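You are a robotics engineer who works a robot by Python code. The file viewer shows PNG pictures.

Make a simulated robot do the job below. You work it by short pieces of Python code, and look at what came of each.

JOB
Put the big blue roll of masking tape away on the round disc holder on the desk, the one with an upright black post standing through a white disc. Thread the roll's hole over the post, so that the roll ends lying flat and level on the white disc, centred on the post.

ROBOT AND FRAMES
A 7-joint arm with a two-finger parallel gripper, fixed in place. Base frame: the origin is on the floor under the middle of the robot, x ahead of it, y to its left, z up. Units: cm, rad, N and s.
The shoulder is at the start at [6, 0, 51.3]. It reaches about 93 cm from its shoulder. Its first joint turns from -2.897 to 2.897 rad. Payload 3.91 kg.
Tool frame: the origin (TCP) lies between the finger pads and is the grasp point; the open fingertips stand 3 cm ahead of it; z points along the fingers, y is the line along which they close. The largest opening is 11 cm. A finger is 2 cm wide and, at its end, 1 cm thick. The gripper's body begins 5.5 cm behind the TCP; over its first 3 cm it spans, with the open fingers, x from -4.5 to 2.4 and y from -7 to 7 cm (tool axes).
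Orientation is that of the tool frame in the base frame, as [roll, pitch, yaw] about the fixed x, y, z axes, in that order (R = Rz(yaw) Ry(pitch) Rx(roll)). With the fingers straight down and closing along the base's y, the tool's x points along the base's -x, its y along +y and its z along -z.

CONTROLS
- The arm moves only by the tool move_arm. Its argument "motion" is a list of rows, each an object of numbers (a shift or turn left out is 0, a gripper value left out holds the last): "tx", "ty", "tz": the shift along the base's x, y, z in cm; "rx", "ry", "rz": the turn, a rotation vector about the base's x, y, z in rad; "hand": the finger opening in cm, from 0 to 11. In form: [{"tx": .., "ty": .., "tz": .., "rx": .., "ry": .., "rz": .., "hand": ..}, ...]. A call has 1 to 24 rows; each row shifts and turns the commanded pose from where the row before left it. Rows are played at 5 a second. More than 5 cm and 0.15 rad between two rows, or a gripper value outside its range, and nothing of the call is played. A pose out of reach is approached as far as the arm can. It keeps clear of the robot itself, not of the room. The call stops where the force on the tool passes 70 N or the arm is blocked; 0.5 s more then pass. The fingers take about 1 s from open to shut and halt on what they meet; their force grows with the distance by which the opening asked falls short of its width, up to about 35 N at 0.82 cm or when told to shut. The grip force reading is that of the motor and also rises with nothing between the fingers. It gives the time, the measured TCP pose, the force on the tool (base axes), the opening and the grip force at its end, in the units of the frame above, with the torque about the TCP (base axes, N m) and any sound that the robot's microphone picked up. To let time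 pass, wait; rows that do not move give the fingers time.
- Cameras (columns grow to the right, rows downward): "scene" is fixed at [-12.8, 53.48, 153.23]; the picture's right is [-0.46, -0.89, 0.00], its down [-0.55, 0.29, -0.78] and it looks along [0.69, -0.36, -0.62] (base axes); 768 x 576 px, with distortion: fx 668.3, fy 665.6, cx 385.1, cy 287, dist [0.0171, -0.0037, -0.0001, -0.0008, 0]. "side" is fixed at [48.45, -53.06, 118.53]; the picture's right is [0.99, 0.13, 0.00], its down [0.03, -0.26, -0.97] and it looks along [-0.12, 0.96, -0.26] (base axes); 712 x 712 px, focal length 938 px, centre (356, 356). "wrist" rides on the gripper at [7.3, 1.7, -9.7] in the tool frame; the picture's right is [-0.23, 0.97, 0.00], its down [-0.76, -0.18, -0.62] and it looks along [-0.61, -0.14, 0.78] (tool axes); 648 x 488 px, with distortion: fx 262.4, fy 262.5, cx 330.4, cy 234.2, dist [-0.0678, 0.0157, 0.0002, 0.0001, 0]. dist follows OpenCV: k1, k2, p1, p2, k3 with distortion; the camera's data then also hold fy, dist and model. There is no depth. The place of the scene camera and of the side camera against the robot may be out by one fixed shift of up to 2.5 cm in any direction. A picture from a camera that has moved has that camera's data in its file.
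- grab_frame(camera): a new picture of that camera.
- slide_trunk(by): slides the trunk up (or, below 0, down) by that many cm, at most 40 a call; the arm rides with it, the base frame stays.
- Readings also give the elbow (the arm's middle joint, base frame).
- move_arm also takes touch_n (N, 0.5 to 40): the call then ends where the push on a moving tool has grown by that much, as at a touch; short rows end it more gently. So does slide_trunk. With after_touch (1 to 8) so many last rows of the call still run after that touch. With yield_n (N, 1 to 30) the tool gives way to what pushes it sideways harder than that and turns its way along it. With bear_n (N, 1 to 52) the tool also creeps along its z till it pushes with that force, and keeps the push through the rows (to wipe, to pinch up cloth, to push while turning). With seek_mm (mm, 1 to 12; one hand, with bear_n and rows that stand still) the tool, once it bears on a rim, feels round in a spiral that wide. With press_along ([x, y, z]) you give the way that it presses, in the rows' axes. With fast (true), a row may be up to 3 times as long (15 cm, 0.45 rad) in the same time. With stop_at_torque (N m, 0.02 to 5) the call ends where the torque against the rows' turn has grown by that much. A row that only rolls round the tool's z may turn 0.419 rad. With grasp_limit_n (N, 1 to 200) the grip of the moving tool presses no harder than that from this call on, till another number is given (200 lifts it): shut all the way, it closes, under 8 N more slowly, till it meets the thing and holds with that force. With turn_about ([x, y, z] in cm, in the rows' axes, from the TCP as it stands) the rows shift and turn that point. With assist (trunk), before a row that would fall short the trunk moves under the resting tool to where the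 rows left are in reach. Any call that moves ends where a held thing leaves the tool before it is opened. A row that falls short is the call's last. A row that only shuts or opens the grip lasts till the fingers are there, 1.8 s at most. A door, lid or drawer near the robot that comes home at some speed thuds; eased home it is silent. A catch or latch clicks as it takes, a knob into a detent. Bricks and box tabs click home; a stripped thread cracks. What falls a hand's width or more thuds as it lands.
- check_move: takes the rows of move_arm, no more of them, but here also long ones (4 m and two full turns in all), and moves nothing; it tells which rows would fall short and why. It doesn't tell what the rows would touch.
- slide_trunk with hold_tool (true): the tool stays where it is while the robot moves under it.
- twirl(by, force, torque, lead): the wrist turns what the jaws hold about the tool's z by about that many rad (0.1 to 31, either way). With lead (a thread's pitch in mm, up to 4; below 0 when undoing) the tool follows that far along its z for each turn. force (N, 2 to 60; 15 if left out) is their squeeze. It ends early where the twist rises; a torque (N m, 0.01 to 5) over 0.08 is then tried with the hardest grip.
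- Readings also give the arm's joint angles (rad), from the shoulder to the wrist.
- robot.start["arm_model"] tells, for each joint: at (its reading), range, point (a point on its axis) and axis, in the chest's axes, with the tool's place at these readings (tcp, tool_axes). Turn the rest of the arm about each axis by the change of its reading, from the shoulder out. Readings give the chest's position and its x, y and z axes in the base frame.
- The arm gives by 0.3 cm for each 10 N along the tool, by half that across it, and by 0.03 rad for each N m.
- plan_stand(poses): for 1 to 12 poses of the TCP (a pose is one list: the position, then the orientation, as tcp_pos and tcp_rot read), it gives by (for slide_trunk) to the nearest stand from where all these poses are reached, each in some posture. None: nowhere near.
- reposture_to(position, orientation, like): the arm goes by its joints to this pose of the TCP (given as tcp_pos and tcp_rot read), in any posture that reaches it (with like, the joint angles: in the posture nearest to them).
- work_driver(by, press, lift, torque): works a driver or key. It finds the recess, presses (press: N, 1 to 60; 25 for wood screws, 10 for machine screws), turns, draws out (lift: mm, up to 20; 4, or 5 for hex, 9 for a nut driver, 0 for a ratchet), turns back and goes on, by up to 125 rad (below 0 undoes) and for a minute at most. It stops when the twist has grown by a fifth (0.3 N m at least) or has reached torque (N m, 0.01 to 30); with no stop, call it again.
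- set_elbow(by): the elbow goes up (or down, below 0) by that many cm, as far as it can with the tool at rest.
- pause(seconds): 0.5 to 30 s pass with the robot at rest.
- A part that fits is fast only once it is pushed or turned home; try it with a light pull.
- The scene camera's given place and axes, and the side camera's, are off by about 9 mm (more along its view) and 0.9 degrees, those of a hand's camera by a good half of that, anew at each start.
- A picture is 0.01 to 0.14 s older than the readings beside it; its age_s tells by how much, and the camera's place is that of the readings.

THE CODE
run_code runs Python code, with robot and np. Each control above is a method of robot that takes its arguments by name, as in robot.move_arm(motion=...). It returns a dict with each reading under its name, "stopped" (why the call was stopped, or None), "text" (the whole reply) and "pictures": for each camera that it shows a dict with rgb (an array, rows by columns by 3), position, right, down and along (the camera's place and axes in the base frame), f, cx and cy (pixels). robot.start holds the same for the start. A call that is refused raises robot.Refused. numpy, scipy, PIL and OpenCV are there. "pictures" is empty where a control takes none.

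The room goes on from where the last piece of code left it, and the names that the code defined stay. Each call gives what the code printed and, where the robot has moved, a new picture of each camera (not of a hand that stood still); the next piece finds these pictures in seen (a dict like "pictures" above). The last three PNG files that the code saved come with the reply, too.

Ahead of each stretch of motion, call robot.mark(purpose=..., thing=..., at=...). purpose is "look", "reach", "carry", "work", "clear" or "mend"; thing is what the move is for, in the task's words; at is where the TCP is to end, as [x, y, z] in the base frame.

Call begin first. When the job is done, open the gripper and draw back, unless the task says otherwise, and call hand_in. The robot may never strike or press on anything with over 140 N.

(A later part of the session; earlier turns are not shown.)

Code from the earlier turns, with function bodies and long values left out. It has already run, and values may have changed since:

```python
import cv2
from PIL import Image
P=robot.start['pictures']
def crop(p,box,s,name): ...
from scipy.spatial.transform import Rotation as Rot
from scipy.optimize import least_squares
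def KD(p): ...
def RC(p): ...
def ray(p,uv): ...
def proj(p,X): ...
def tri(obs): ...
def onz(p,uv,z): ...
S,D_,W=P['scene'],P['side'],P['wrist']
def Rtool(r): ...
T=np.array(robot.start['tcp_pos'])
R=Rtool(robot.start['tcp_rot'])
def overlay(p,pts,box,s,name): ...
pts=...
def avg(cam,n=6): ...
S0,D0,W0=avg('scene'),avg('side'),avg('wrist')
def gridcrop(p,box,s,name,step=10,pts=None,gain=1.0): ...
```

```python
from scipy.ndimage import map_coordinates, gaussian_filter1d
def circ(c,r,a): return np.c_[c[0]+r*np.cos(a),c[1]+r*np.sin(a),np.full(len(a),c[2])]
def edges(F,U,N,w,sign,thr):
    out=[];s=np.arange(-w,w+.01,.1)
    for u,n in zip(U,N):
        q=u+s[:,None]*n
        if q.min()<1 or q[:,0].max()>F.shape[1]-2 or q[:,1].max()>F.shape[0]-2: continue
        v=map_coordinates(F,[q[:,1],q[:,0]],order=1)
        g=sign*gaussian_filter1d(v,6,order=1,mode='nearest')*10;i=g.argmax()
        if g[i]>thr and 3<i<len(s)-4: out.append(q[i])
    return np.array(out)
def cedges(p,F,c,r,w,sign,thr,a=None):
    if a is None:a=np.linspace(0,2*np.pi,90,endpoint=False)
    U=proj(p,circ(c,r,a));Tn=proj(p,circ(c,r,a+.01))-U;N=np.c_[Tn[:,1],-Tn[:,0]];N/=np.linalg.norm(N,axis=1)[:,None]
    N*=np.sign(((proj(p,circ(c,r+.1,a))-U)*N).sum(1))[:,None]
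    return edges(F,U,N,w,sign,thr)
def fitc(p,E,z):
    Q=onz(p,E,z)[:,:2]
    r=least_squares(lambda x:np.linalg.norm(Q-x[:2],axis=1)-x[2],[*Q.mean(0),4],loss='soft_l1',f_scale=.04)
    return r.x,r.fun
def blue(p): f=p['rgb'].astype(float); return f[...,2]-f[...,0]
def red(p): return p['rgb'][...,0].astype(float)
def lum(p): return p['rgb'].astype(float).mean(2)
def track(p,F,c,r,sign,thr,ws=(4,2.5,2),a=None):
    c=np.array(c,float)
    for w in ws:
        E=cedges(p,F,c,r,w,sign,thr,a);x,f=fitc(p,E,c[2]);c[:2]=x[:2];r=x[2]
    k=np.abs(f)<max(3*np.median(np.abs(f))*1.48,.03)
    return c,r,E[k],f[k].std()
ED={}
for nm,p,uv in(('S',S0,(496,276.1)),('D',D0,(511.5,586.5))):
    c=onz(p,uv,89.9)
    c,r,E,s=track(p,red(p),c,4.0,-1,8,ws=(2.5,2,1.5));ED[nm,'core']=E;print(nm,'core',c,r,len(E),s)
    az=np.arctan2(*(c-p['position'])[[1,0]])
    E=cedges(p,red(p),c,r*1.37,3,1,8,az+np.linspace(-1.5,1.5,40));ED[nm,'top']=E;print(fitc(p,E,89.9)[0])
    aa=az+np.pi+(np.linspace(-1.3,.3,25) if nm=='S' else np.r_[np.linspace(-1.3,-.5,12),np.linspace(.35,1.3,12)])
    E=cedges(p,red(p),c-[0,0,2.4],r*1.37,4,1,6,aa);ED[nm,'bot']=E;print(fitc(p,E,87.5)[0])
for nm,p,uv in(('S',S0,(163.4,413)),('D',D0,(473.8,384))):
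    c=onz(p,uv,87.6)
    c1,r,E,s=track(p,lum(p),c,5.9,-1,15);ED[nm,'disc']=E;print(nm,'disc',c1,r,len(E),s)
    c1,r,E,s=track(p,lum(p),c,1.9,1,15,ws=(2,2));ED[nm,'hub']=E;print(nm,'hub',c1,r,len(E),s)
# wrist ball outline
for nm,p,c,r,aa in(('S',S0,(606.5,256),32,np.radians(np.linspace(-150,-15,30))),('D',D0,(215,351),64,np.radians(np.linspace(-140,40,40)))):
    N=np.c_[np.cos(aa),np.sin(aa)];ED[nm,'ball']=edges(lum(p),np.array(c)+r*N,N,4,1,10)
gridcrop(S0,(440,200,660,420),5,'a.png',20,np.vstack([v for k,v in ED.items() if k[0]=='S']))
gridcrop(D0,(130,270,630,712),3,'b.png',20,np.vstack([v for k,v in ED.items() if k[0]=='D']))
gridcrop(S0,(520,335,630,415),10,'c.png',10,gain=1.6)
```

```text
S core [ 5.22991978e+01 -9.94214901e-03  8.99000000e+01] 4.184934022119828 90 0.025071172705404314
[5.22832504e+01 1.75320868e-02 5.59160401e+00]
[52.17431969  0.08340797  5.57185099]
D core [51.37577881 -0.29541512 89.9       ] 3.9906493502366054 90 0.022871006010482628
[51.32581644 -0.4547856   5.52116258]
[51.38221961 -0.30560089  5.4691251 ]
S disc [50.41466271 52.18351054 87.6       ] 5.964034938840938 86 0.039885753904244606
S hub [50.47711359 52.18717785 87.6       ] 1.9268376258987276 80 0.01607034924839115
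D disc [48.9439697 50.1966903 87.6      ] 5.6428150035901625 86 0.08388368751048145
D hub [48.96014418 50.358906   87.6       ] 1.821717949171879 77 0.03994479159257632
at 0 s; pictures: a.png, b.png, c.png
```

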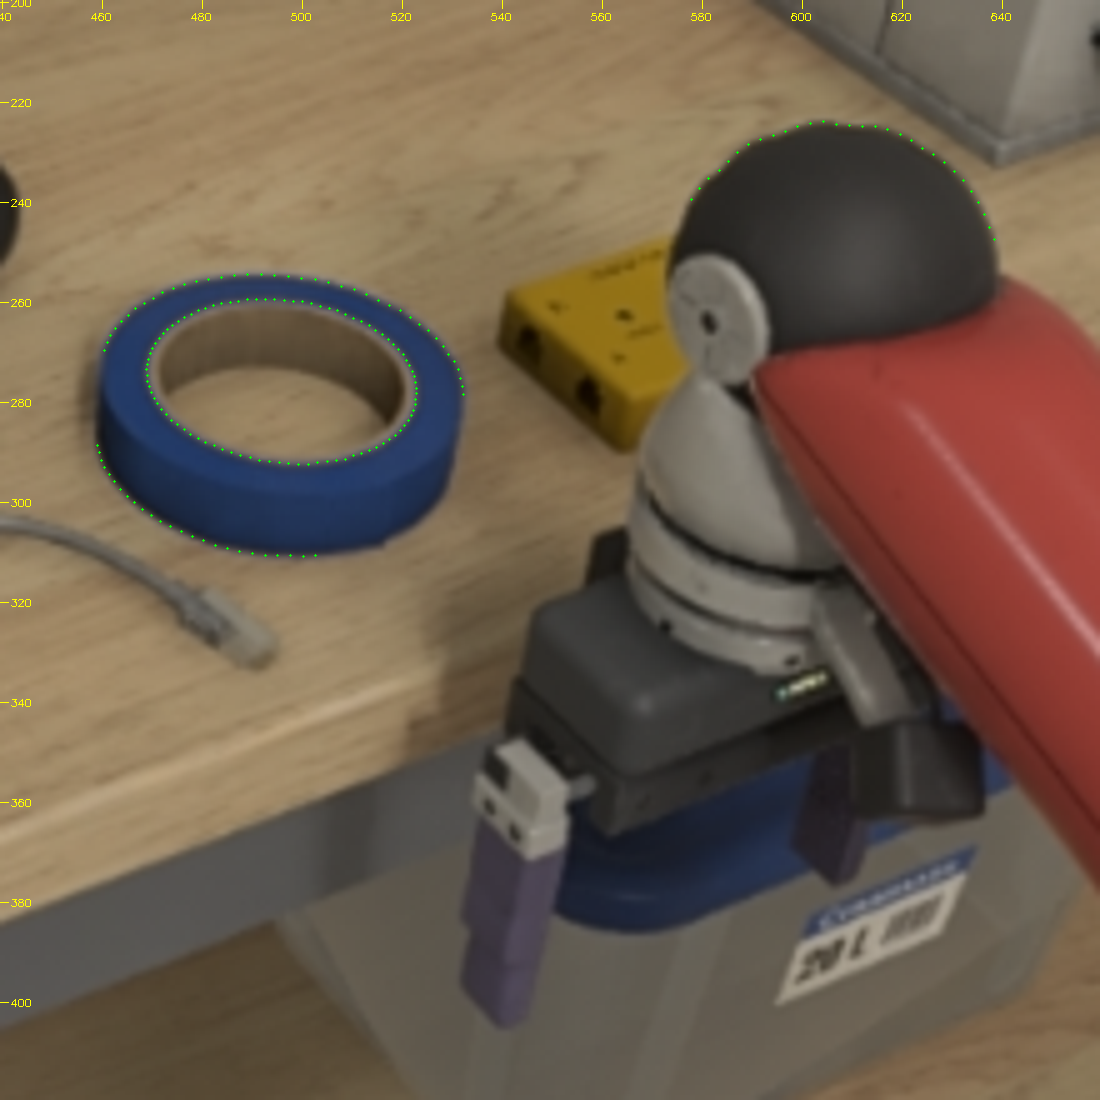

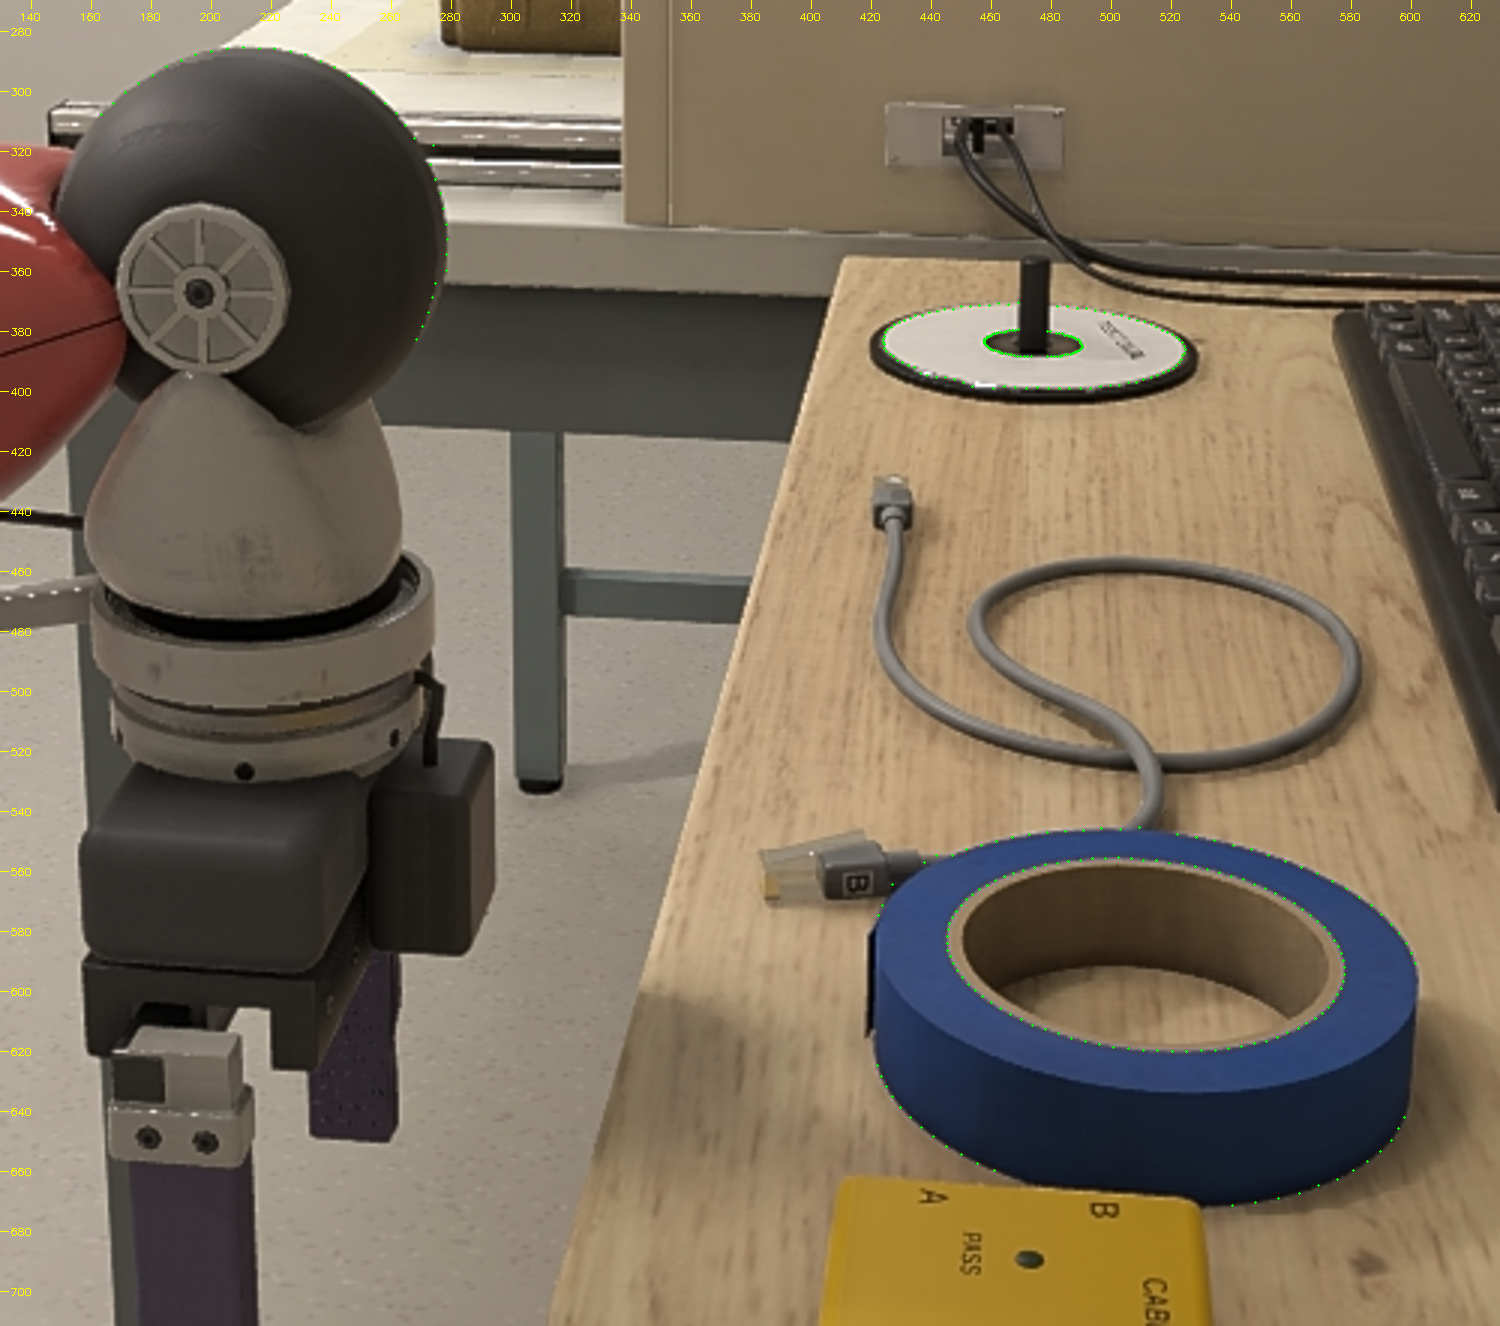

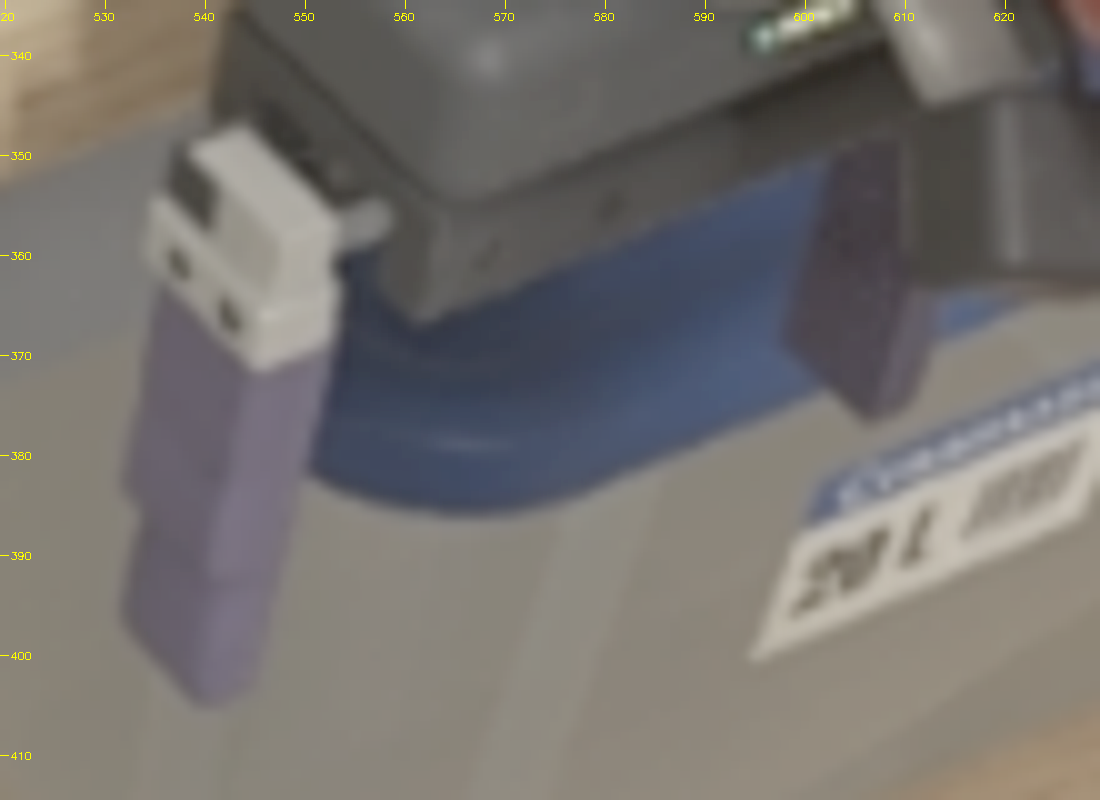

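```python
def corr(p,dt,dr):
    q=dict(p);M=Rot.from_rotvec(dr).as_matrix()
    q['position']=p['position']+dt
    for k in('right','down','along'): q[k]=M@p[k]
    return q
T0,R0=T.copy(),R.copy()
TOOLOBS=[('S',T0,R0,(-1,6.5,3),(531.3,396.7)),('S',T0,R0,(1,6.5,3),(539.8,405.9)),('S',T0,R0,(1,5.5,3),(544.7,403.7)),
('S',T0,R0,(-1,-5.5,3),(597.5,369)),('S',T0,R0,(1,-5.5,3),(606.8,377.4)),('S',T0,R0,(1,-6.5,3),(611.3,375.3)),
('D',T0,R0,(1,5.5,3),(232.5,648.5)),('D',T0,R0,(-1,5.5,3),(259.8,650.2))]
SCREW=[('S',T0,R0,11,(-1,1),(537.4,360.8)),('S',T0,R0,11,(1,1),(542.6,366.1)),('D',T0,R0,11,(1,-1),(178.8,648.5)),('D',T0,R0,11,(-1,-1),(197.8,649.8))]
ax6=np.array([-0.0238,0.9997,0.0022])
CAP=[('S',T0,R0,ax6,(581.3,263.7)),('D',T0,R0,-ax6,(195.8,366.8))]
BALL=[('S',T0,R0,ED['S','ball']),('D',T0,R0,ED['D','ball'])]
V0=dict(sh=[0,0,0],tS=[0,0,0],rS=[0,0,0],tD=[0,0,0],rD=[0,0,0],zd=[86.5],roll=[52,1],h=[2.4],ro=[5.5],rc=[4.05],bias=[0,0,0,0],
 hold=[50,53],hd=[.5],rd=[5.85],rh=[1.9],hp=[3.5],scr=[.55,1.7,-4.5],cap=[4.2],rb=[3.9],wz=[20.5],led=[50,-11,89],cor=[41,67])
def pack(V): return np.concatenate([np.array(V[k],float) for k in V0])
def unpack(x):
    V={};i=0
    for k in V0: n=len(V0[k]);V[k]=x[i:i+n];i+=n
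    return V
def cres(p,E,c,r):
    Q=onz(p,E,c[2])-c;a=np.arctan2(Q[:,1],Q[:,0]);U=proj(p,circ(c,r,a));Tn=proj(p,circ(c,r,a+.01))-U
    N=np.c_[Tn[:,1],-Tn[:,0]];N/=np.linalg.norm(N,axis=1)[:,None]
    return ((E-U)*N).sum(1)
def cams(V): return {'S':corr(S0,V['sh']+V['tS'],V['rS']),'D':corr(D0,V['sh']+V['tD'],V['rD'])}
EXTRA=[]
def res(x,show=False):
    V=unpack(x);C=cams(V);o={}
    o['prior']=np.r_[V['sh']/1.3,V['tS']/.6,V['tD']/.6,V['rS']/.009,V['rD']/.009,(V['hd']-.55)/.15,(V['wz']-20.5)/.1,V['bias']/.3]
    zd=V['zd'][0];top=np.r_[V['roll'],zd+V['h'][0]];bot=np.r_[V['roll'],zd];dc=np.r_[V['hold'],zd+V['hd'][0]]
    for i,n in enumerate('SD'):
        p=C[n]
        o[n+'core']=(cres(p,ED[n,'core'],top,V['rc'][0])-V['bias'][i])/.8
        o[n+'top']=cres(p,ED[n,'top'],top,V['ro'][0])/.8
        o[n+'bot']=cres(p,ED[n,'bot'],bot,V['ro'][0])/.8
        o[n+'disc']=(cres(p,ED[n,'disc'],dc,V['rd'][0])-V['bias'][2+i])/1.
        o[n+'hub']=cres(p,ED[n,'hub'],dc,V['rh'][0])/1.
    o['tool']=np.concatenate([proj(C[n],t+r@np.array(q))-uv for n,t,r,q,uv in TOOLOBS])/.8
    o['scr']=np.concatenate([proj(C[n],t+r@np.array([s[0]*V['scr'][0],s[1]*(g/2+V['scr'][1]),V['scr'][2]]))-uv for n,t,r,g,s,uv in SCREW])/.5
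    o['cap']=np.concatenate([proj(C[n],t-r[:,2]*V['wz'][0]+a*V['cap'][0])-uv for n,t,r,a,uv in CAP])/.7
    b=[]
    for n,t,r,E in BALL:
        w=t-r[:,2]*V['wz'][0]-C[n]['position'];b.append((np.linalg.norm(np.cross(ray(C[n],E),w),axis=1)-V['rb'][0])/.25)
    o['ball']=np.concatenate(b)
    pt=dc+[0,0,V['hp'][0]];co=np.r_[V['cor'],zd]
    o['tie']=np.r_[proj(C['S'],pt)-(157.8,394.5),proj(C['D'],pt)-(474.5,355.8),proj(C['S'],V['led'])-(564.5,262.5),proj(C['D'],V['led'])-(472.5,689.2)]/.5
    o['cor']=np.r_[proj(C['S'],co)-(44.2,516.8),proj(C['D'],co)-(410.5,354.5)]/1.2
    for i,f in enumerate(EXTRA): o['x%d'%i]=f(V,C)
    if show:
        for k,v in o.items(): print(k,np.round(v,1) if len(v)<45 and k[1:] not in('top','bot') else round(float(np.sqrt((v**2).mean())),2))
    return np.concatenate(list(o.values()))
def solve():
    r=least_squares(res,pack(V0),x_scale='jac');res(r.x,True)
    sd=unpack(np.sqrt(np.diag(np.linalg.inv(r.jac.T@r.jac))));V=unpack(r.x)
    for k in V: print(k,np.round(V[k],3),'+-',np.round(sd[k],3))
    return V
np.set_printoptions(suppress=True,linewidth=160,precision=3)
V=solve();C=cams(V);zd=V['zd'][0]
print('tester bottom corners',onz(C['S'],[(539,267.5),(564,289.5)],zd))
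print('tester top corners',onz(C['S'],[(541,258),(565,279)],V['led'][2]),onz(C['D'],[(410,662),(530,669)],V['led'][2]))
print('plug',onz(C['S'],[(492,330),(476,318),(455,307),(430,303)],zd+.5))
print('mouse',onz(C['S'],[(427,257),(443,243)],zd+.8))
print('desk edge',onz(C['D'],[(313,710),(360,538),(410.5,354.5)],zd))
print('kbd',onz(C['S'],[(118,363),(396,277)],zd))
```

```text
prior [ 0.2  0.8 -1.  -0.4  0.6 -0.6  0.5 -0.2  0.2 -0.4  0.5  0.7  0.9 -0.5  0.3 -0.5 -0.8 -0.8 -0.1 -0.6 -0.1]
Score 0.13
Stop 0.22
Sbot 0.19
Sdisc 0.26
Shub 0.18
Dcore 0.17
Dtop 0.79
Dbot 0.2
Ddisc 0.33
Dhub 0.2
tool [-0.3 -0.4 -0.   0.1  1.1 -0.2 -1.  -0.3 -1.   0.2 -0.  -0.  -0.4  0.1 -0.2  0.6]
scr [ 0.   0.2 -0.1  0.1  0.  -0.2  0.   0.1]
cap [-0.2  0.1  0.1 -0.2]
ball 0.18
tie [ 0.  -0.2  0.7  0.2  0.   0.1  0.  -0. ]
cor [ 0.1 -0.   0.  -0.4]
sh [ 0.273  1.078 -1.34 ] +- [0.416 0.425 0.451]
tS [-0.249  0.367 -0.388] +- [0.473 0.469 0.43 ]
rS [-0.004  0.004  0.007] +- [0.002 0.002 0.004]
tD [ 0.307 -0.137  0.103] +- [0.466 0.463 0.42 ]
rD [ 0.008 -0.004  0.003] +- [0.001 0.001 0.003]
zd [86.039] +- [0.049]
roll [51.963  1.984] +- [0.077 0.071]
h [2.477] +- [0.024]
ro [5.581] +- [0.025]
rc [4.1] +- [0.025]
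bias [-0.244 -0.03  -0.189 -0.017] +- [0.129 0.214 0.221 0.161]
hold [49.345 53.816] +- [0.184 0.217]
hd [0.472] +- [0.064]
rd [5.834] +- [0.039]
rh [1.892] +- [0.015]
hp [3.415] +- [0.052]
scr [ 0.551  1.637 -4.819] +- [0.019 0.077 0.069]
cap [3.941] +- [0.112]
rb [3.774] +- [0.049]
wz [20.416] +- [0.08]
led [49.687 -9.508 88.648] +- [0.083 0.102 0.068]
cor [40.889 68.575] +- [0.251 0.293]
tester bottom corners [[53.071 -7.582 86.039]
 [46.666 -7.522 86.039]]
tester top corners [[52.346 -6.939 88.648]
 [46.272 -6.828 88.648]] [[46.332 -7.493 88.648]
 [52.701 -7.278 88.648]]
plug [[43.486  8.248 86.539]
 [46.741  8.855 86.539]
 [50.278 10.284 86.539]
 [52.788 13.161 86.539]]
mouse [[62.916  7.842 86.839]
 [65.19   3.406 86.839]]
desk edge [[41.236 -8.688 86.039]
 [41.131 12.543 86.039]
 [40.904 68.35  86.039]]
kbd [[61.507 57.283 86.039]
 [61.368 14.417 86.039]]
at 0 s; pictures: none, as the robot has not moved
```

```python
AM=robot.start['arm_model'];q0=np.array(AM['at']);RG=np.array(AM['range'])
def fk(q,trunk=0,pts=False):
    M=np.eye(4);J=[]
    for i in range(7):
        a=np.array(AM['axis'][i]);a/=np.linalg.norm(a);p=np.array(AM['point'][i])
        J.append((M@np.r_[p,1])[:3])
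        r=Rot.from_rotvec(a*(q[i]-q0[i])).as_matrix();E=np.eye(4);E[:3,:3]=r;E[:3,3]=p-r@p;M=M@E
    o=np.array([.08,.16,51.3+trunk])
    t=(M@np.r_[AM['tcp'],1])[:3]+o;r=M[:3,:3]@np.array(AM['tool_axes']).T
    return (t,r,np.array(J)+o) if pts else (t,r)
def ik(t,r,trunk,qi):
    f=lambda q:np.r_[fk(q,trunk)[0]-t,30*Rot.from_matrix(fk(q,trunk)[1]@r.T).as_rotvec(),.05*(q-qi)]
    s=least_squares(f,np.clip(qi,RG[:,0]+1e-3,RG[:,1]-1e-3),bounds=(RG[:,0],RG[:,1]));return s.x,np.linalg.norm(s.fun[:6])
RD=np.diag([-1.,1,-1])
def ori(yaw,tilt): return Rot.from_euler('z',yaw,degrees=True).as_matrix()@Rot.from_euler('y',-tilt,degrees=True).as_matrix()@RD
def eul(r): return [float(v) for v in Rot.from_matrix(r).as_euler('xyz')]
roll=np.r_[V['roll'],0];hold=np.r_[V['hold'],0]
for tilt in(0,30,35,40,45,50):
  for side,yaw in((-1,35),(-1,50),(1,50),(1,66)):
    r=ori(yaw,tilt);low=3*np.cos(np.radians(tilt))+np.sin(np.radians(tilt))
    t=hold+side*4.55*r[:,1]+[0,0,zd+.4+low+5.2]
    q,e=ik(t,r,12.2,np.array([-.9,.6,0,.6,0,1.2,0]))
    print(tilt,side,yaw,t,q,round(e,2),'wrist dist',np.linalg.norm(t-20.5*r[:,2]-[6.06,.1,63.5]).round(1))
for tilt in (0,35,40,45):
    r=ori(40,tilt);low=3*np.cos(np.radians(tilt))+np.sin(np.radians(tilt));r0=ori(0,tilt)
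    ps=[list(map(float,hold-4.55*r[:,1]+[0,0,zd+.4+low+5.2]))+eul(r),list(map(float,roll-4.55*r0[:,1]+[0,0,zd+.4+low]))+eul(r0)]
    print(tilt,robot.plan_stand(poses=ps)['text'])
```

```text
0 -1 35 [51.954 50.089 94.639] [-0.821  0.795  0.055  0.211 -0.048  1.945  0.223] 11.15 wrist dist 85.3
0 -1 50 [52.83  50.891 94.639] [-0.824  0.802  0.02   0.211 -0.018  1.922 -0.044] 11.94 wrist dist 86.2
0 1 50 [45.859 56.74  94.639] [-0.961  0.803 -0.021  0.211  0.018  1.918  0.083] 12.06 wrist dist 86.4
0 1 66 [45.188 55.666 94.639] [-0.966  0.796 -0.066  0.211  0.057  1.943 -0.202] 11.22 wrist dist 85.4
30 -1 35 [51.954 50.089 94.737] [-0.878  0.767 -0.08   0.211 -0.056  1.602  0.204] 2.84 wrist dist 75.8
30 -1 50 [52.83  50.891 94.737] [-0.819  0.774 -0.001  0.211  0.028  1.571 -0.045] 3.42 wrist dist 76.5
30 1 50 [45.859 56.74  94.737] [-0.972  0.776  0.01   0.211 -0.06   1.568  0.085] 3.55 wrist dist 76.7
30 1 66 [45.188 55.666 94.737] [-0.913  0.767  0.074  0.211  0.048  1.598 -0.183] 2.87 wrist dist 75.9
35 -1 35 [51.954 50.089 94.67 ] [-0.884  0.766 -0.081  0.211 -0.077  1.545  0.208] 1.36 wrist dist 74.1
35 -1 50 [52.83  50.891 94.67 ] [-0.818  0.773 -0.001  0.211  0.033  1.513 -0.046] 1.91 wrist dist 74.7
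35 1 50 [45.859 56.74  94.67 ] [-0.973  0.775  0.02   0.211 -0.078  1.51   0.088] 2.05 wrist dist 74.9
35 1 66 [45.188 55.666 94.67 ] [-0.907  0.766  0.075  0.211  0.066  1.541 -0.187] 1.39 wrist dist 74.1
40 -1 35 [51.954 50.089 94.58 ] [-0.903  0.704 -0.106  0.344 -0.084  1.416  0.219] 0.0 wrist dist 72.3
40 -1 50 [52.83  50.891 94.58 ] [-0.815  0.774  0.012  0.211  0.025  1.453 -0.047] 0.39 wrist dist 72.9
40 1 50 [45.859 56.74  94.58 ] [-0.981  0.776 -0.016  0.211 -0.054  1.451  0.087] 0.53 wrist dist 73.1
40 1 66 [45.188 55.666 94.58 ] [-0.892  0.708  0.093  0.335  0.075  1.417 -0.196] 0.0 wrist dist 72.3
45 -1 35 [51.954 50.089 94.468] [-0.942  0.546 -0.132  0.68  -0.115  1.156  0.249] 0.0 wrist dist 70.4
45 -1 50 [52.83  50.891 94.468] [-0.811  0.588  0.009  0.604  0.037  1.167 -0.057] 0.0 wrist dist 71.0
45 1 50 [45.859 56.74  94.468] [-0.993  0.602 -0.034  0.578 -0.056  1.181  0.1  ] 0.0 wrist dist 71.2
45 1 66 [45.188 55.666 94.468] [-0.857  0.546  0.116  0.679  0.103  1.152 -0.224] 0.0 wrist dist 70.4
50 -1 35 [51.954 50.089 94.334] [-0.972  0.465 -0.152  0.863 -0.154  0.973  0.285] 0.0 wrist dist 68.6
50 -1 50 [52.83  50.891 94.334] [-0.809  0.493  0.009  0.812  0.049  0.966 -0.067] 0.0 wrist dist 69.2
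50 1 50 [45.859 56.74  94.334] [-1.002  0.503 -0.038  0.795 -0.074  0.976  0.117] 0.0 wrist dist 69.4
50 1 66 [45.188 55.666 94.334] [-0.829  0.464  0.135  0.862  0.139  0.968 -0.256] 0.0 wrist dist 68.6
0 by: None
35 by: None
40 by: None
45 by: None
at 0 s; pictures: scene, wrist, side
```

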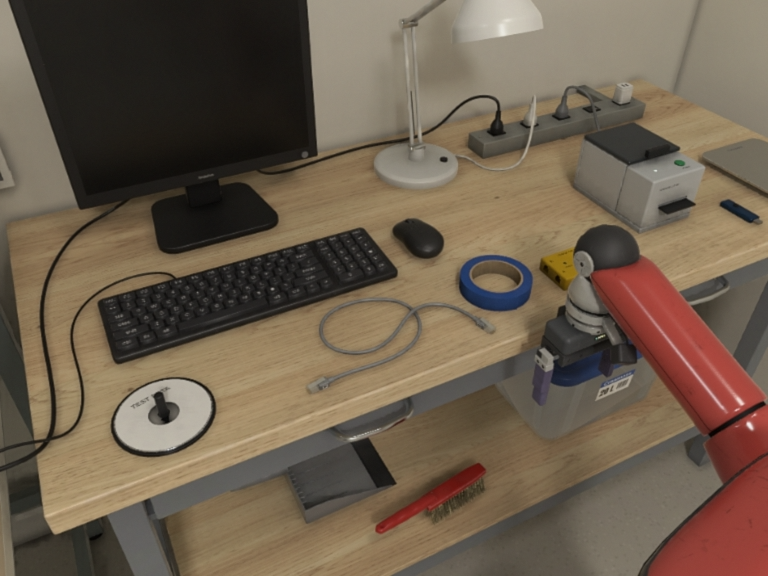

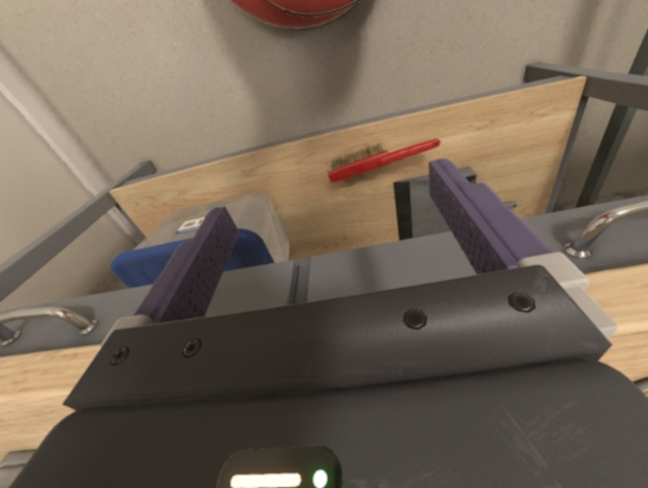

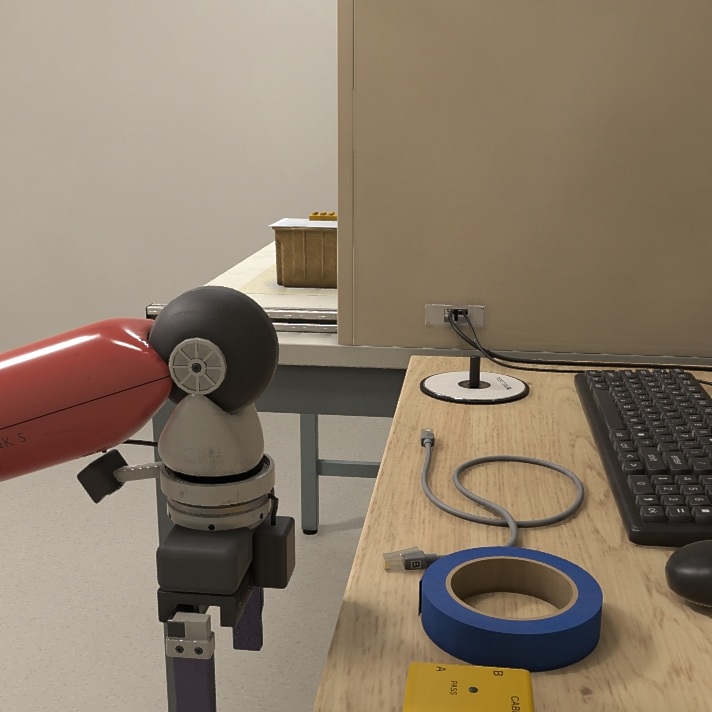

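```python
def row(ta,ra,tb,rb,hand=None):
    d=np.array(tb)-ta;w=Rot.from_matrix(rb@ra.T).as_rotvec()
    o=dict(tx=float(d[0]),ty=float(d[1]),tz=float(d[2]),rx=float(w[0]),ry=float(w[1]),rz=float(w[2]))
    if hand is not None:o['hand']=float(hand)
    return o
def lowf(t): return 3*np.cos(np.radians(t))+np.sin(np.radians(t))
for tilt in(42,45,48,52):
  for yaw in(35,45):
    r=ori(yaw,tilt);r0=ori(0,tilt);dz=np.array([0,0,12.2])
    a=roll-4.55*r0[:,1]+[0,0,zd+.4+lowf(tilt)];b=hold-4.55*r[:,1]+[0,0,zd+.4+lowf(tilt)+5.2]
    print(tilt,yaw,robot.check_move(motion=[row(T0,R0,a-dz,r0),row(a,r0,b,r)])['text'])
    print('   ',robot.plan_stand(poses=[list(map(float,b))+eul(r)])['text'],robot.plan_stand(poses=[list(map(float,a))+eul(r0)])['text'])
# hand camera's outline in the tool frame, from the side picture
for uv in[(77,477),(97,503),(122,486),(114,449),(158,621),(235,626),(287,588),(295,520)]:
    d=ray(C['D'],uv);yy=T0[1]+(1.0 if uv[0]<130 else -5 if uv[0]<240 else -2);X=C['D']['position']+d*(yy-C['D']['position'][1])/d[1];print(uv,R0.T@(X-T0))
```

```text
42 35 every row is in reach
    by: None by: 10.0
42 45 every row is in reach
    by: None by: 10.0
45 35 every row is in reach
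    by: None by: 10.0
45 45 every row is in reach
    by: None by: 10.0
48 35 every row is in reach
    by: None by: 10.0
48 45 every row is in reach
    by: None by: 10.0
52 35 every row is in reach
    by: None by: 10.0
52 45 every row is in reach
    by: None by: 10.0
(77, 477) [  9.569   0.976 -11.395]
(97, 503) [ 8.352  0.98  -9.676]
(122, 486) [  6.602   0.976 -10.948]
(114, 449) [  6.975   0.969 -13.429]
(158, 621) [ 2.47  -5.012 -5.157]
(235, 626) [-2.151 -5.015 -5.201]
(287, 588) [-4.626 -2.019 -6.208]
(295, 520) [ -5.174  -2.031 -10.692]
at 0 s; pictures: scene, wrist, side
```

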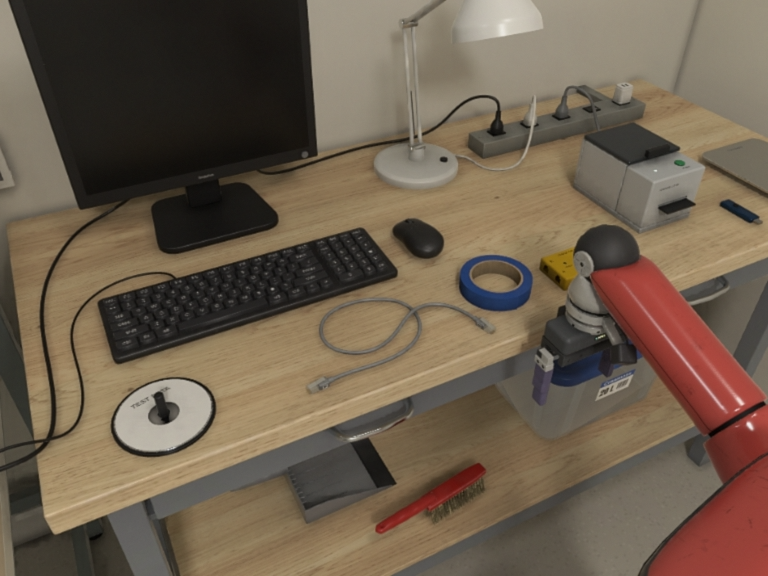

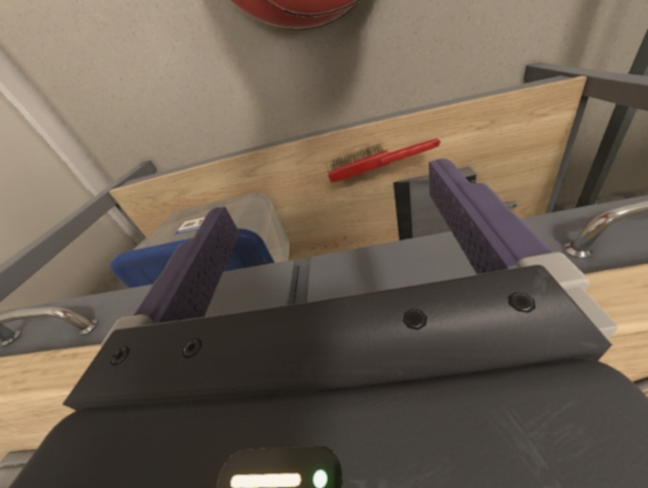

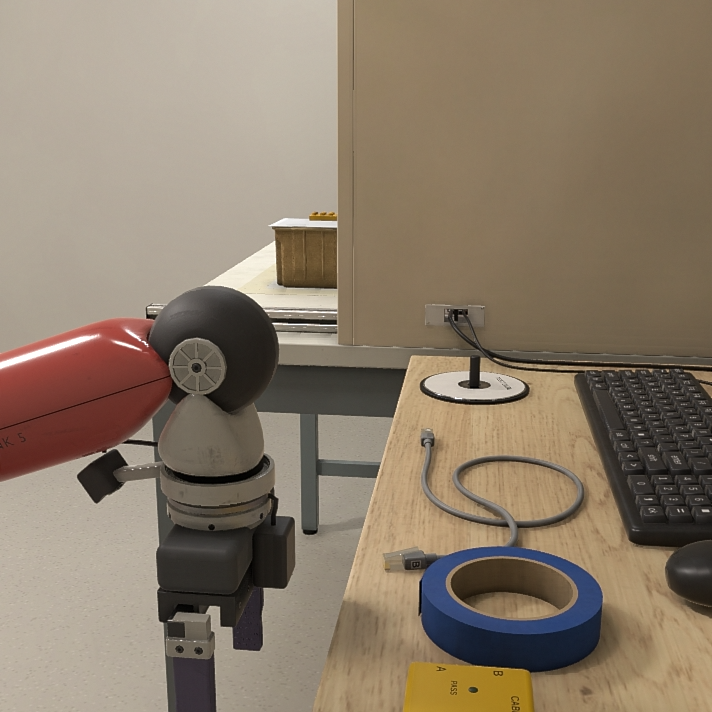

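```python
TILT=45
def pose(o): return np.array(o['tcp_pos']),Rtool(o['tcp_rot'])
def ease(n): s=np.linspace(0,1,n+1); return s*s*(3-2*s)
def bez(Pn,s):
    Pn=[np.array(p,float) for p in Pn]
    while len(Pn)>1: Pn=[a*(1-s)+b*s for a,b in zip(Pn,Pn[1:])]
    return Pn[0]
def path(Pn,ra,rb,n,h=None):
    w=Rot.from_matrix(rb@ra.T).as_rotvec();S_=ease(n)
    ps=[(bez(Pn,s),Rot.from_rotvec(w*s).as_matrix()@ra) for s in S_]
    return [row(*ps[i],*ps[i+1],h) for i in range(n)]
Rg=ori(0,TILT)
G=roll+np.array([-1.07,-4.46,zd+.35+lowf(TILT)]);PRE=G+[0,0,3.8]
robot.mark(purpose='reach',thing='blue roll of masking tape',at=[float(v) for v in G])
o=robot.slide_trunk(by=12.0);print(o['text'])
t,r=pose(o)
m=path([t,[PRE[0]-3,PRE[1],t[2]+1],PRE],r,Rg,10,4.2)
ck=robot.check_move(motion=m)['text'];print(ck)
if o['stopped'] is None and t[2]>94 and 'every row' in ck:
    o=robot.move_arm(motion=m);print(o['text']);print(PRE,eul(Rg))
```

```text
t: 2.0
tcp_pos: [33.78, 0.29, 95.01]
tcp_rot: [-3.139, 0.001, -3.141]
ft_force: [0.2, -0.3, 0.1]
wrist_torque: [-0.03, 0.0, -0.01]
finger_gap: 11.0
grasp_force: 0.0
joint angles: [-0.089, -0.201, -0.063, 1.44, -0.014, 1.901, 0.024]
elbow: [2.53, -0.2, 101.0]
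trunk travel left (down, up): [-18.8, 0.2]
chest position: [-0.03, 0.07, 63.43]
chest axes: [[1.0, 0.0, -0.0004], [0.0, 1.0, -0.0011], [0.0004, 0.0011, 1.0]]
every row is in reach
t: 5.0
tcp_pos: [50.88, -2.52, 93.13]
tcp_rot: [3.139, 0.779, 3.14]
ft_force: [-0.5, 0.5, -0.7]
wrist_torque: [0.02, -0.01, 0.03]
finger_gap: 4.2
grasp_force: 0.1
joint angles: [-0.061, -0.197, -0.12, 1.676, 0.031, 0.885, -0.075]
elbow: [2.07, -0.65, 100.94]
joints allow a turn about the tool's z of: [3.316, -3.665]
trunk travel left (down, up): [-18.8, 0.2]
chest position: [-0.02, 0.06, 63.43]
chest axes: [[1.0, 0.0, -0.0007], [0.0, 1.0, -0.001], [0.0007, 0.001, 1.0]]
[50.893 -2.476 93.018] [3.141592653589793, 0.7853981633974487, 3.141592653589793]
at 5 s; pictures: scene, wrist, side
```

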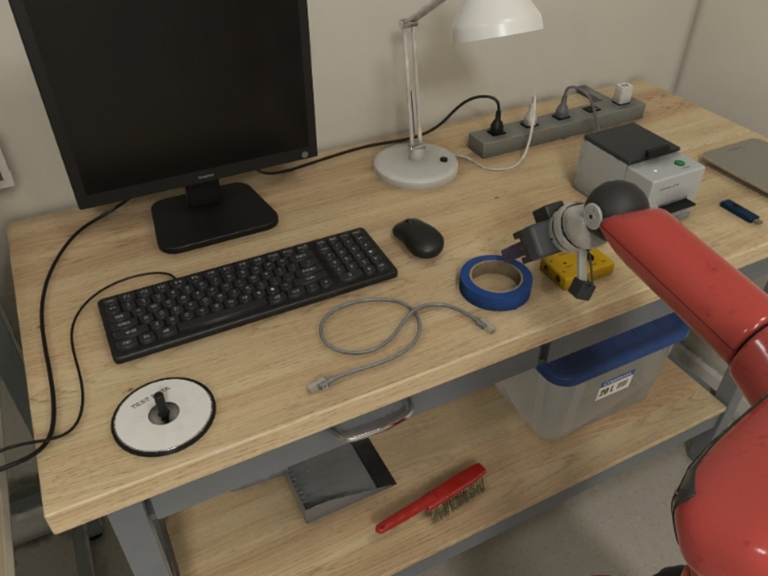

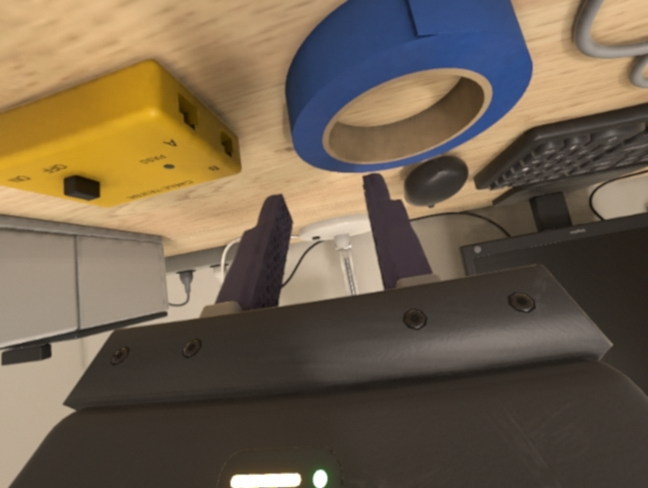

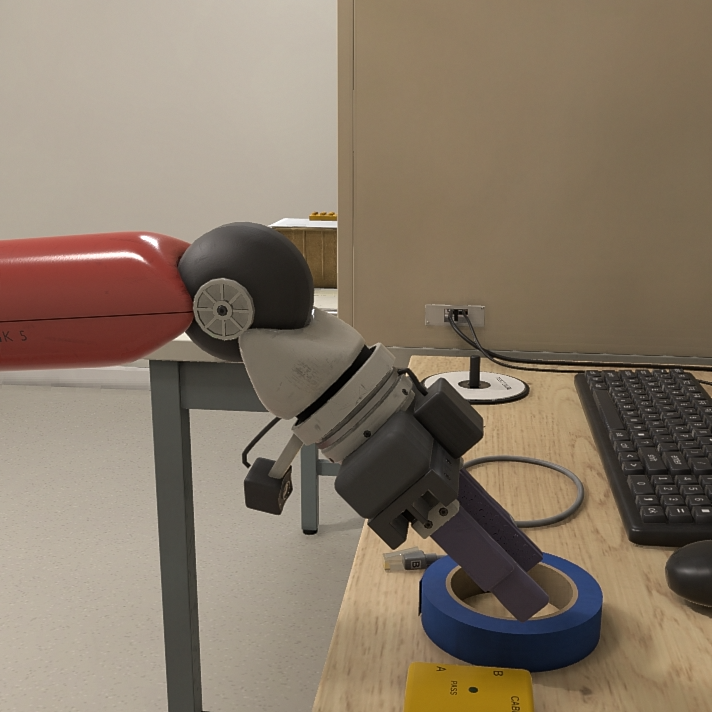

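```python
T1,R1=pose(o)
def look():
    s,d,w=avg('scene'),avg('side'),avg('wrist')
    return dict(C['S'],rgb=s['rgb']),dict(C['D'],rgb=d['rgb']),w
S1,D1,W1=look()
def fpts(t,r,g): return np.array([t+r@np.array([x,s*(g/2+y),3]) for x in(-1,1) for y in(0,1) for s in(-1,1)]+[t+r@np.array([x*V['scr'][0],s*(g/2+V['scr'][1]),V['scr'][2]]) for x in(-1,1) for s in(-1,1)])
aa=np.linspace(0,2*np.pi,48,endpoint=False)
top=roll+[0,0,zd+V['h'][0]]
pp=np.vstack([fpts(T1,R1,4.2),circ(top,5.56,aa),circ(top,3.81,aa)])
gridcrop(S1,(450,190,620,320),6,'a.png',20,proj(S1,pp),1.5)
gridcrop(D1,(400,470,620,690),5,'b.png',20,proj(D1,pp),1.5)
gridcrop(W1,(200,0,560,320),3,'c.png',20,proj(W1,np.vstack([pp,V['led']])),1.3)
```

```text
at 5 s; pictures: a.png, b.png, c.png
```

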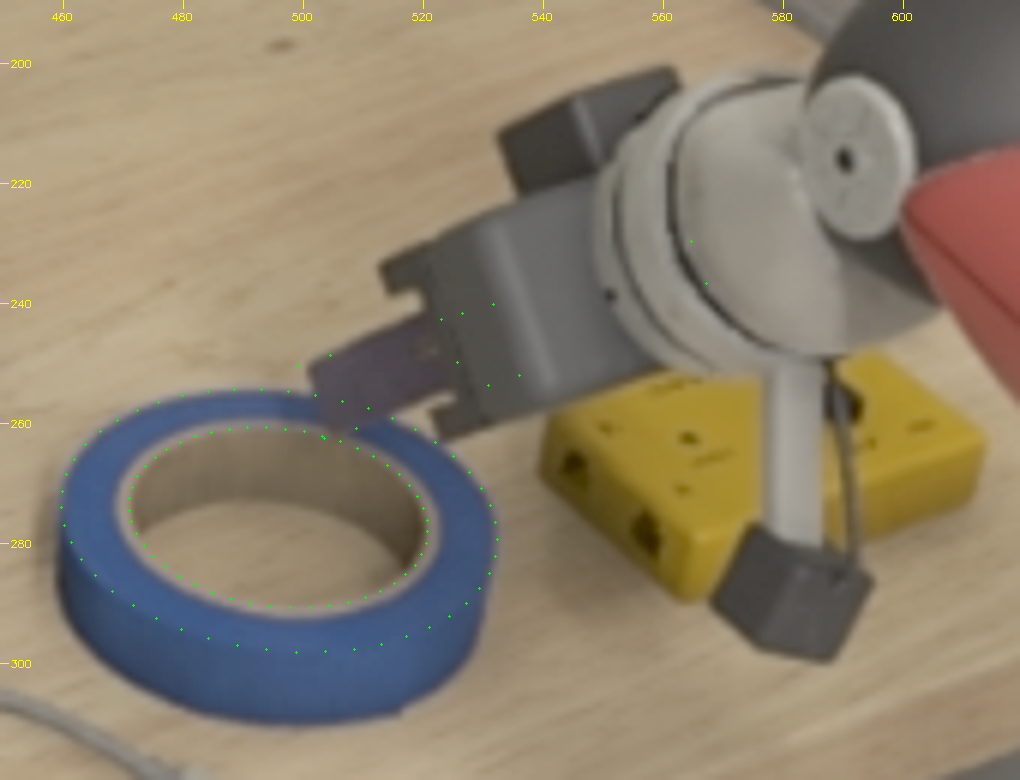

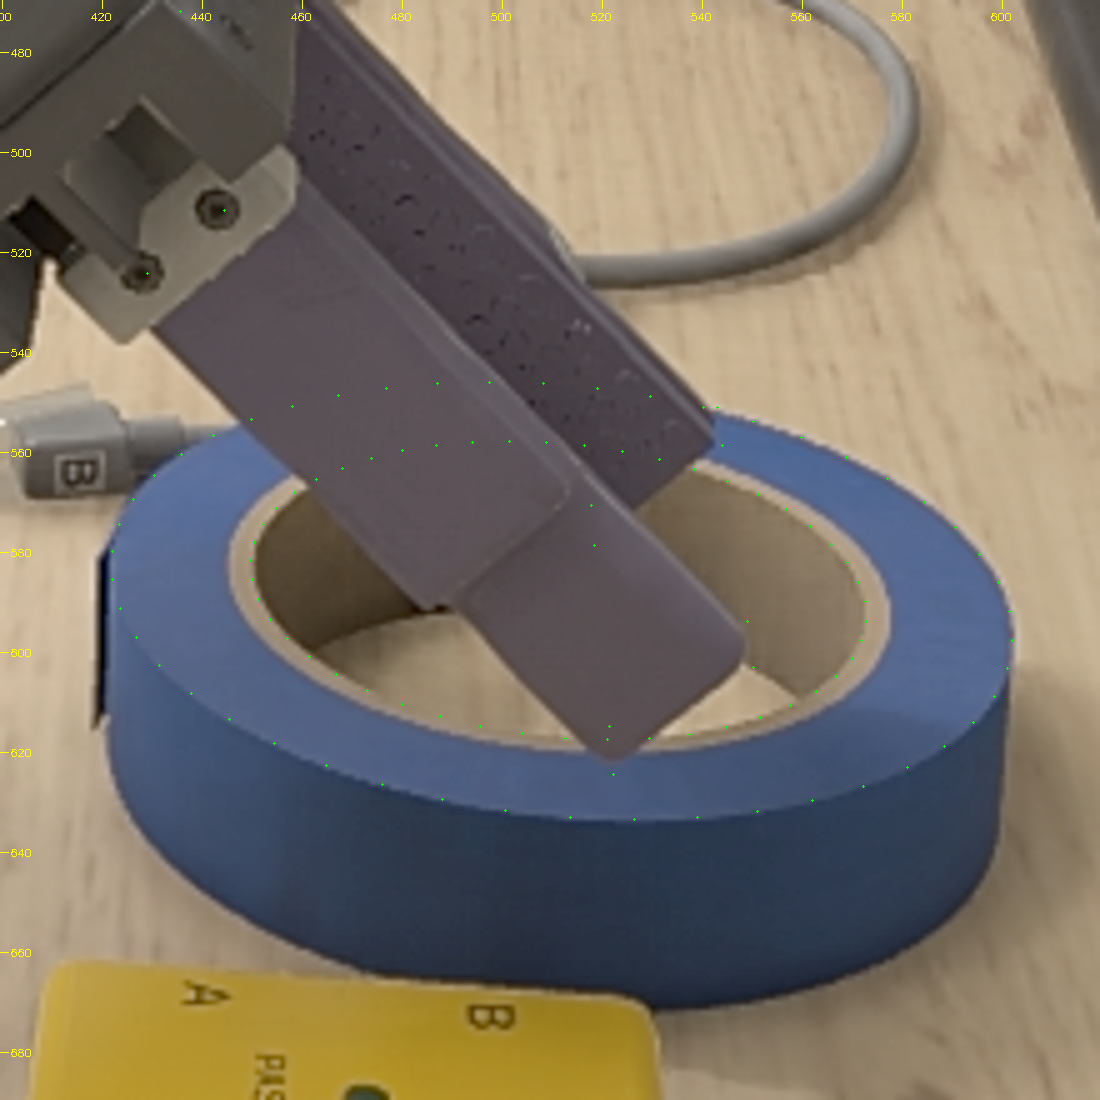

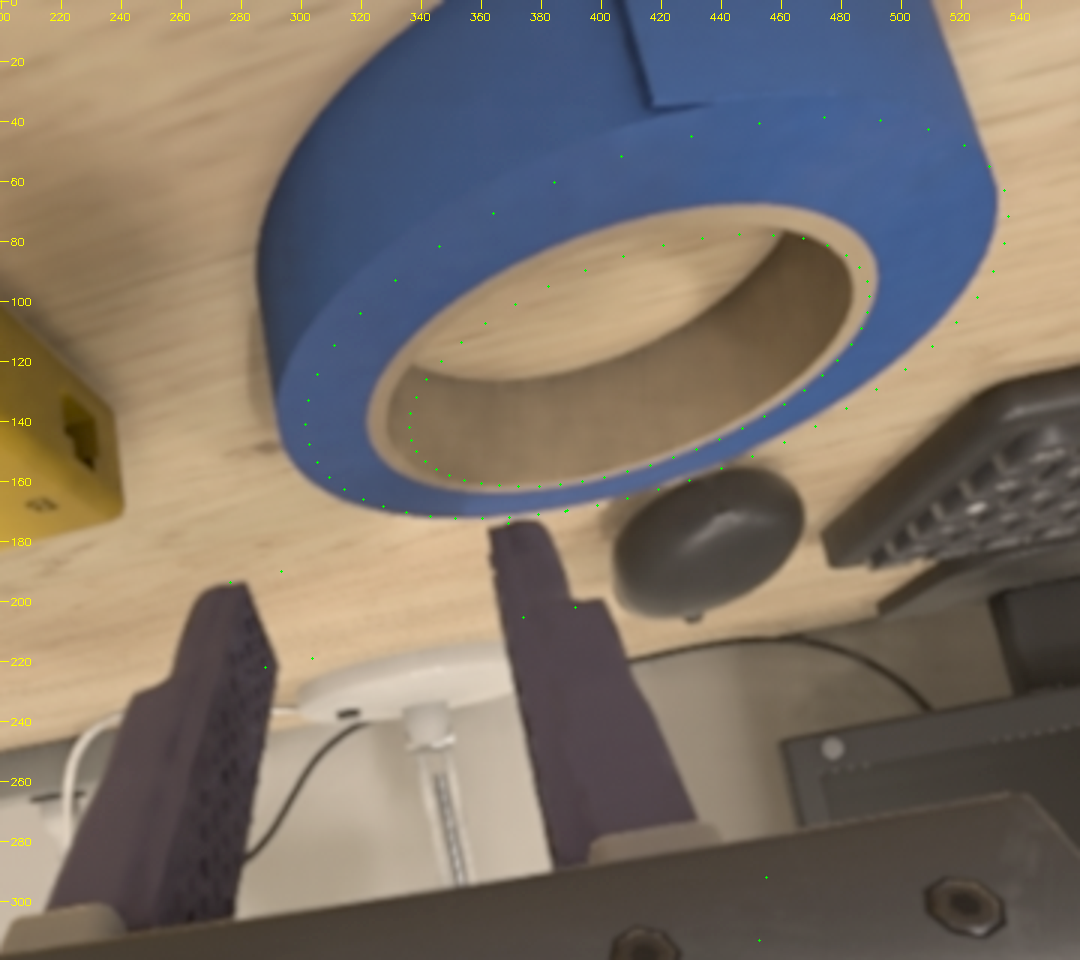

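```python
G=G+[0.03,0.1,0]
robot.mark(purpose='reach',thing='blue roll of masking tape',at=[float(v) for v in G])
o=robot.move_arm(motion=path([T1,G],R1,R1,4),touch_n=6);print(o['text'],G)
if o['stopped'] is None and abs(o['tcp_pos'][2]-G[2])<.25:
    o=robot.move_arm(motion=[dict(hand=0)],grasp_limit_n=15);print(o['text'])
```

```text
t: 7.0
tcp_pos: [50.93, -2.62, 89.21]
tcp_rot: [3.139, 0.779, 3.139]
ft_force: [-0.1, 0.0, -0.3]
wrist_torque: [0.02, 0.0, -0.02]
finger_gap: 4.2
grasp_force: 0.2
joint angles: [-0.061, -0.209, -0.117, 1.801, 0.031, 0.77, -0.075]
elbow: [1.96, -0.66, 100.62]
joints allow a turn about the tool's z of: [3.316, -3.84]
trunk travel left (down, up): [-18.8, 0.2]
chest position: [-0.02, 0.06, 63.43]
chest axes: [[1.0, 0.0, -0.0007], [0.0, 1.0, -0.001], [0.0007, 0.001, 1.0]] [50.923 -2.376 89.218]
t: 8.5
tcp_pos: [50.9, -2.62, 89.18]
tcp_rot: [-3.136, 0.784, -3.141]
ft_force: [0.0, -0.5, 0.3]
mean force: [0.05, 0.04, -0.29]
wrist_torque: [-0.02, 0.02, -0.02]
finger_gap: 2.07
grasp_force: 13.4
joint angles: [-0.059, -0.213, -0.113, 1.805, 0.026, 0.764, -0.073]
elbow: [1.75, -0.79, 100.87]
joints allow a turn about the tool's z of: [3.316, -3.84]
trunk travel left (down, up): [-18.8, 0.2]
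chest position: [-0.02, 0.06, 63.42]
chest axes: [[1.0, 0.0, -0.0007], [0.0, 1.0, -0.001], [0.0007, 0.001, 1.0]]
at 9 s; pictures: scene, wrist, side
```

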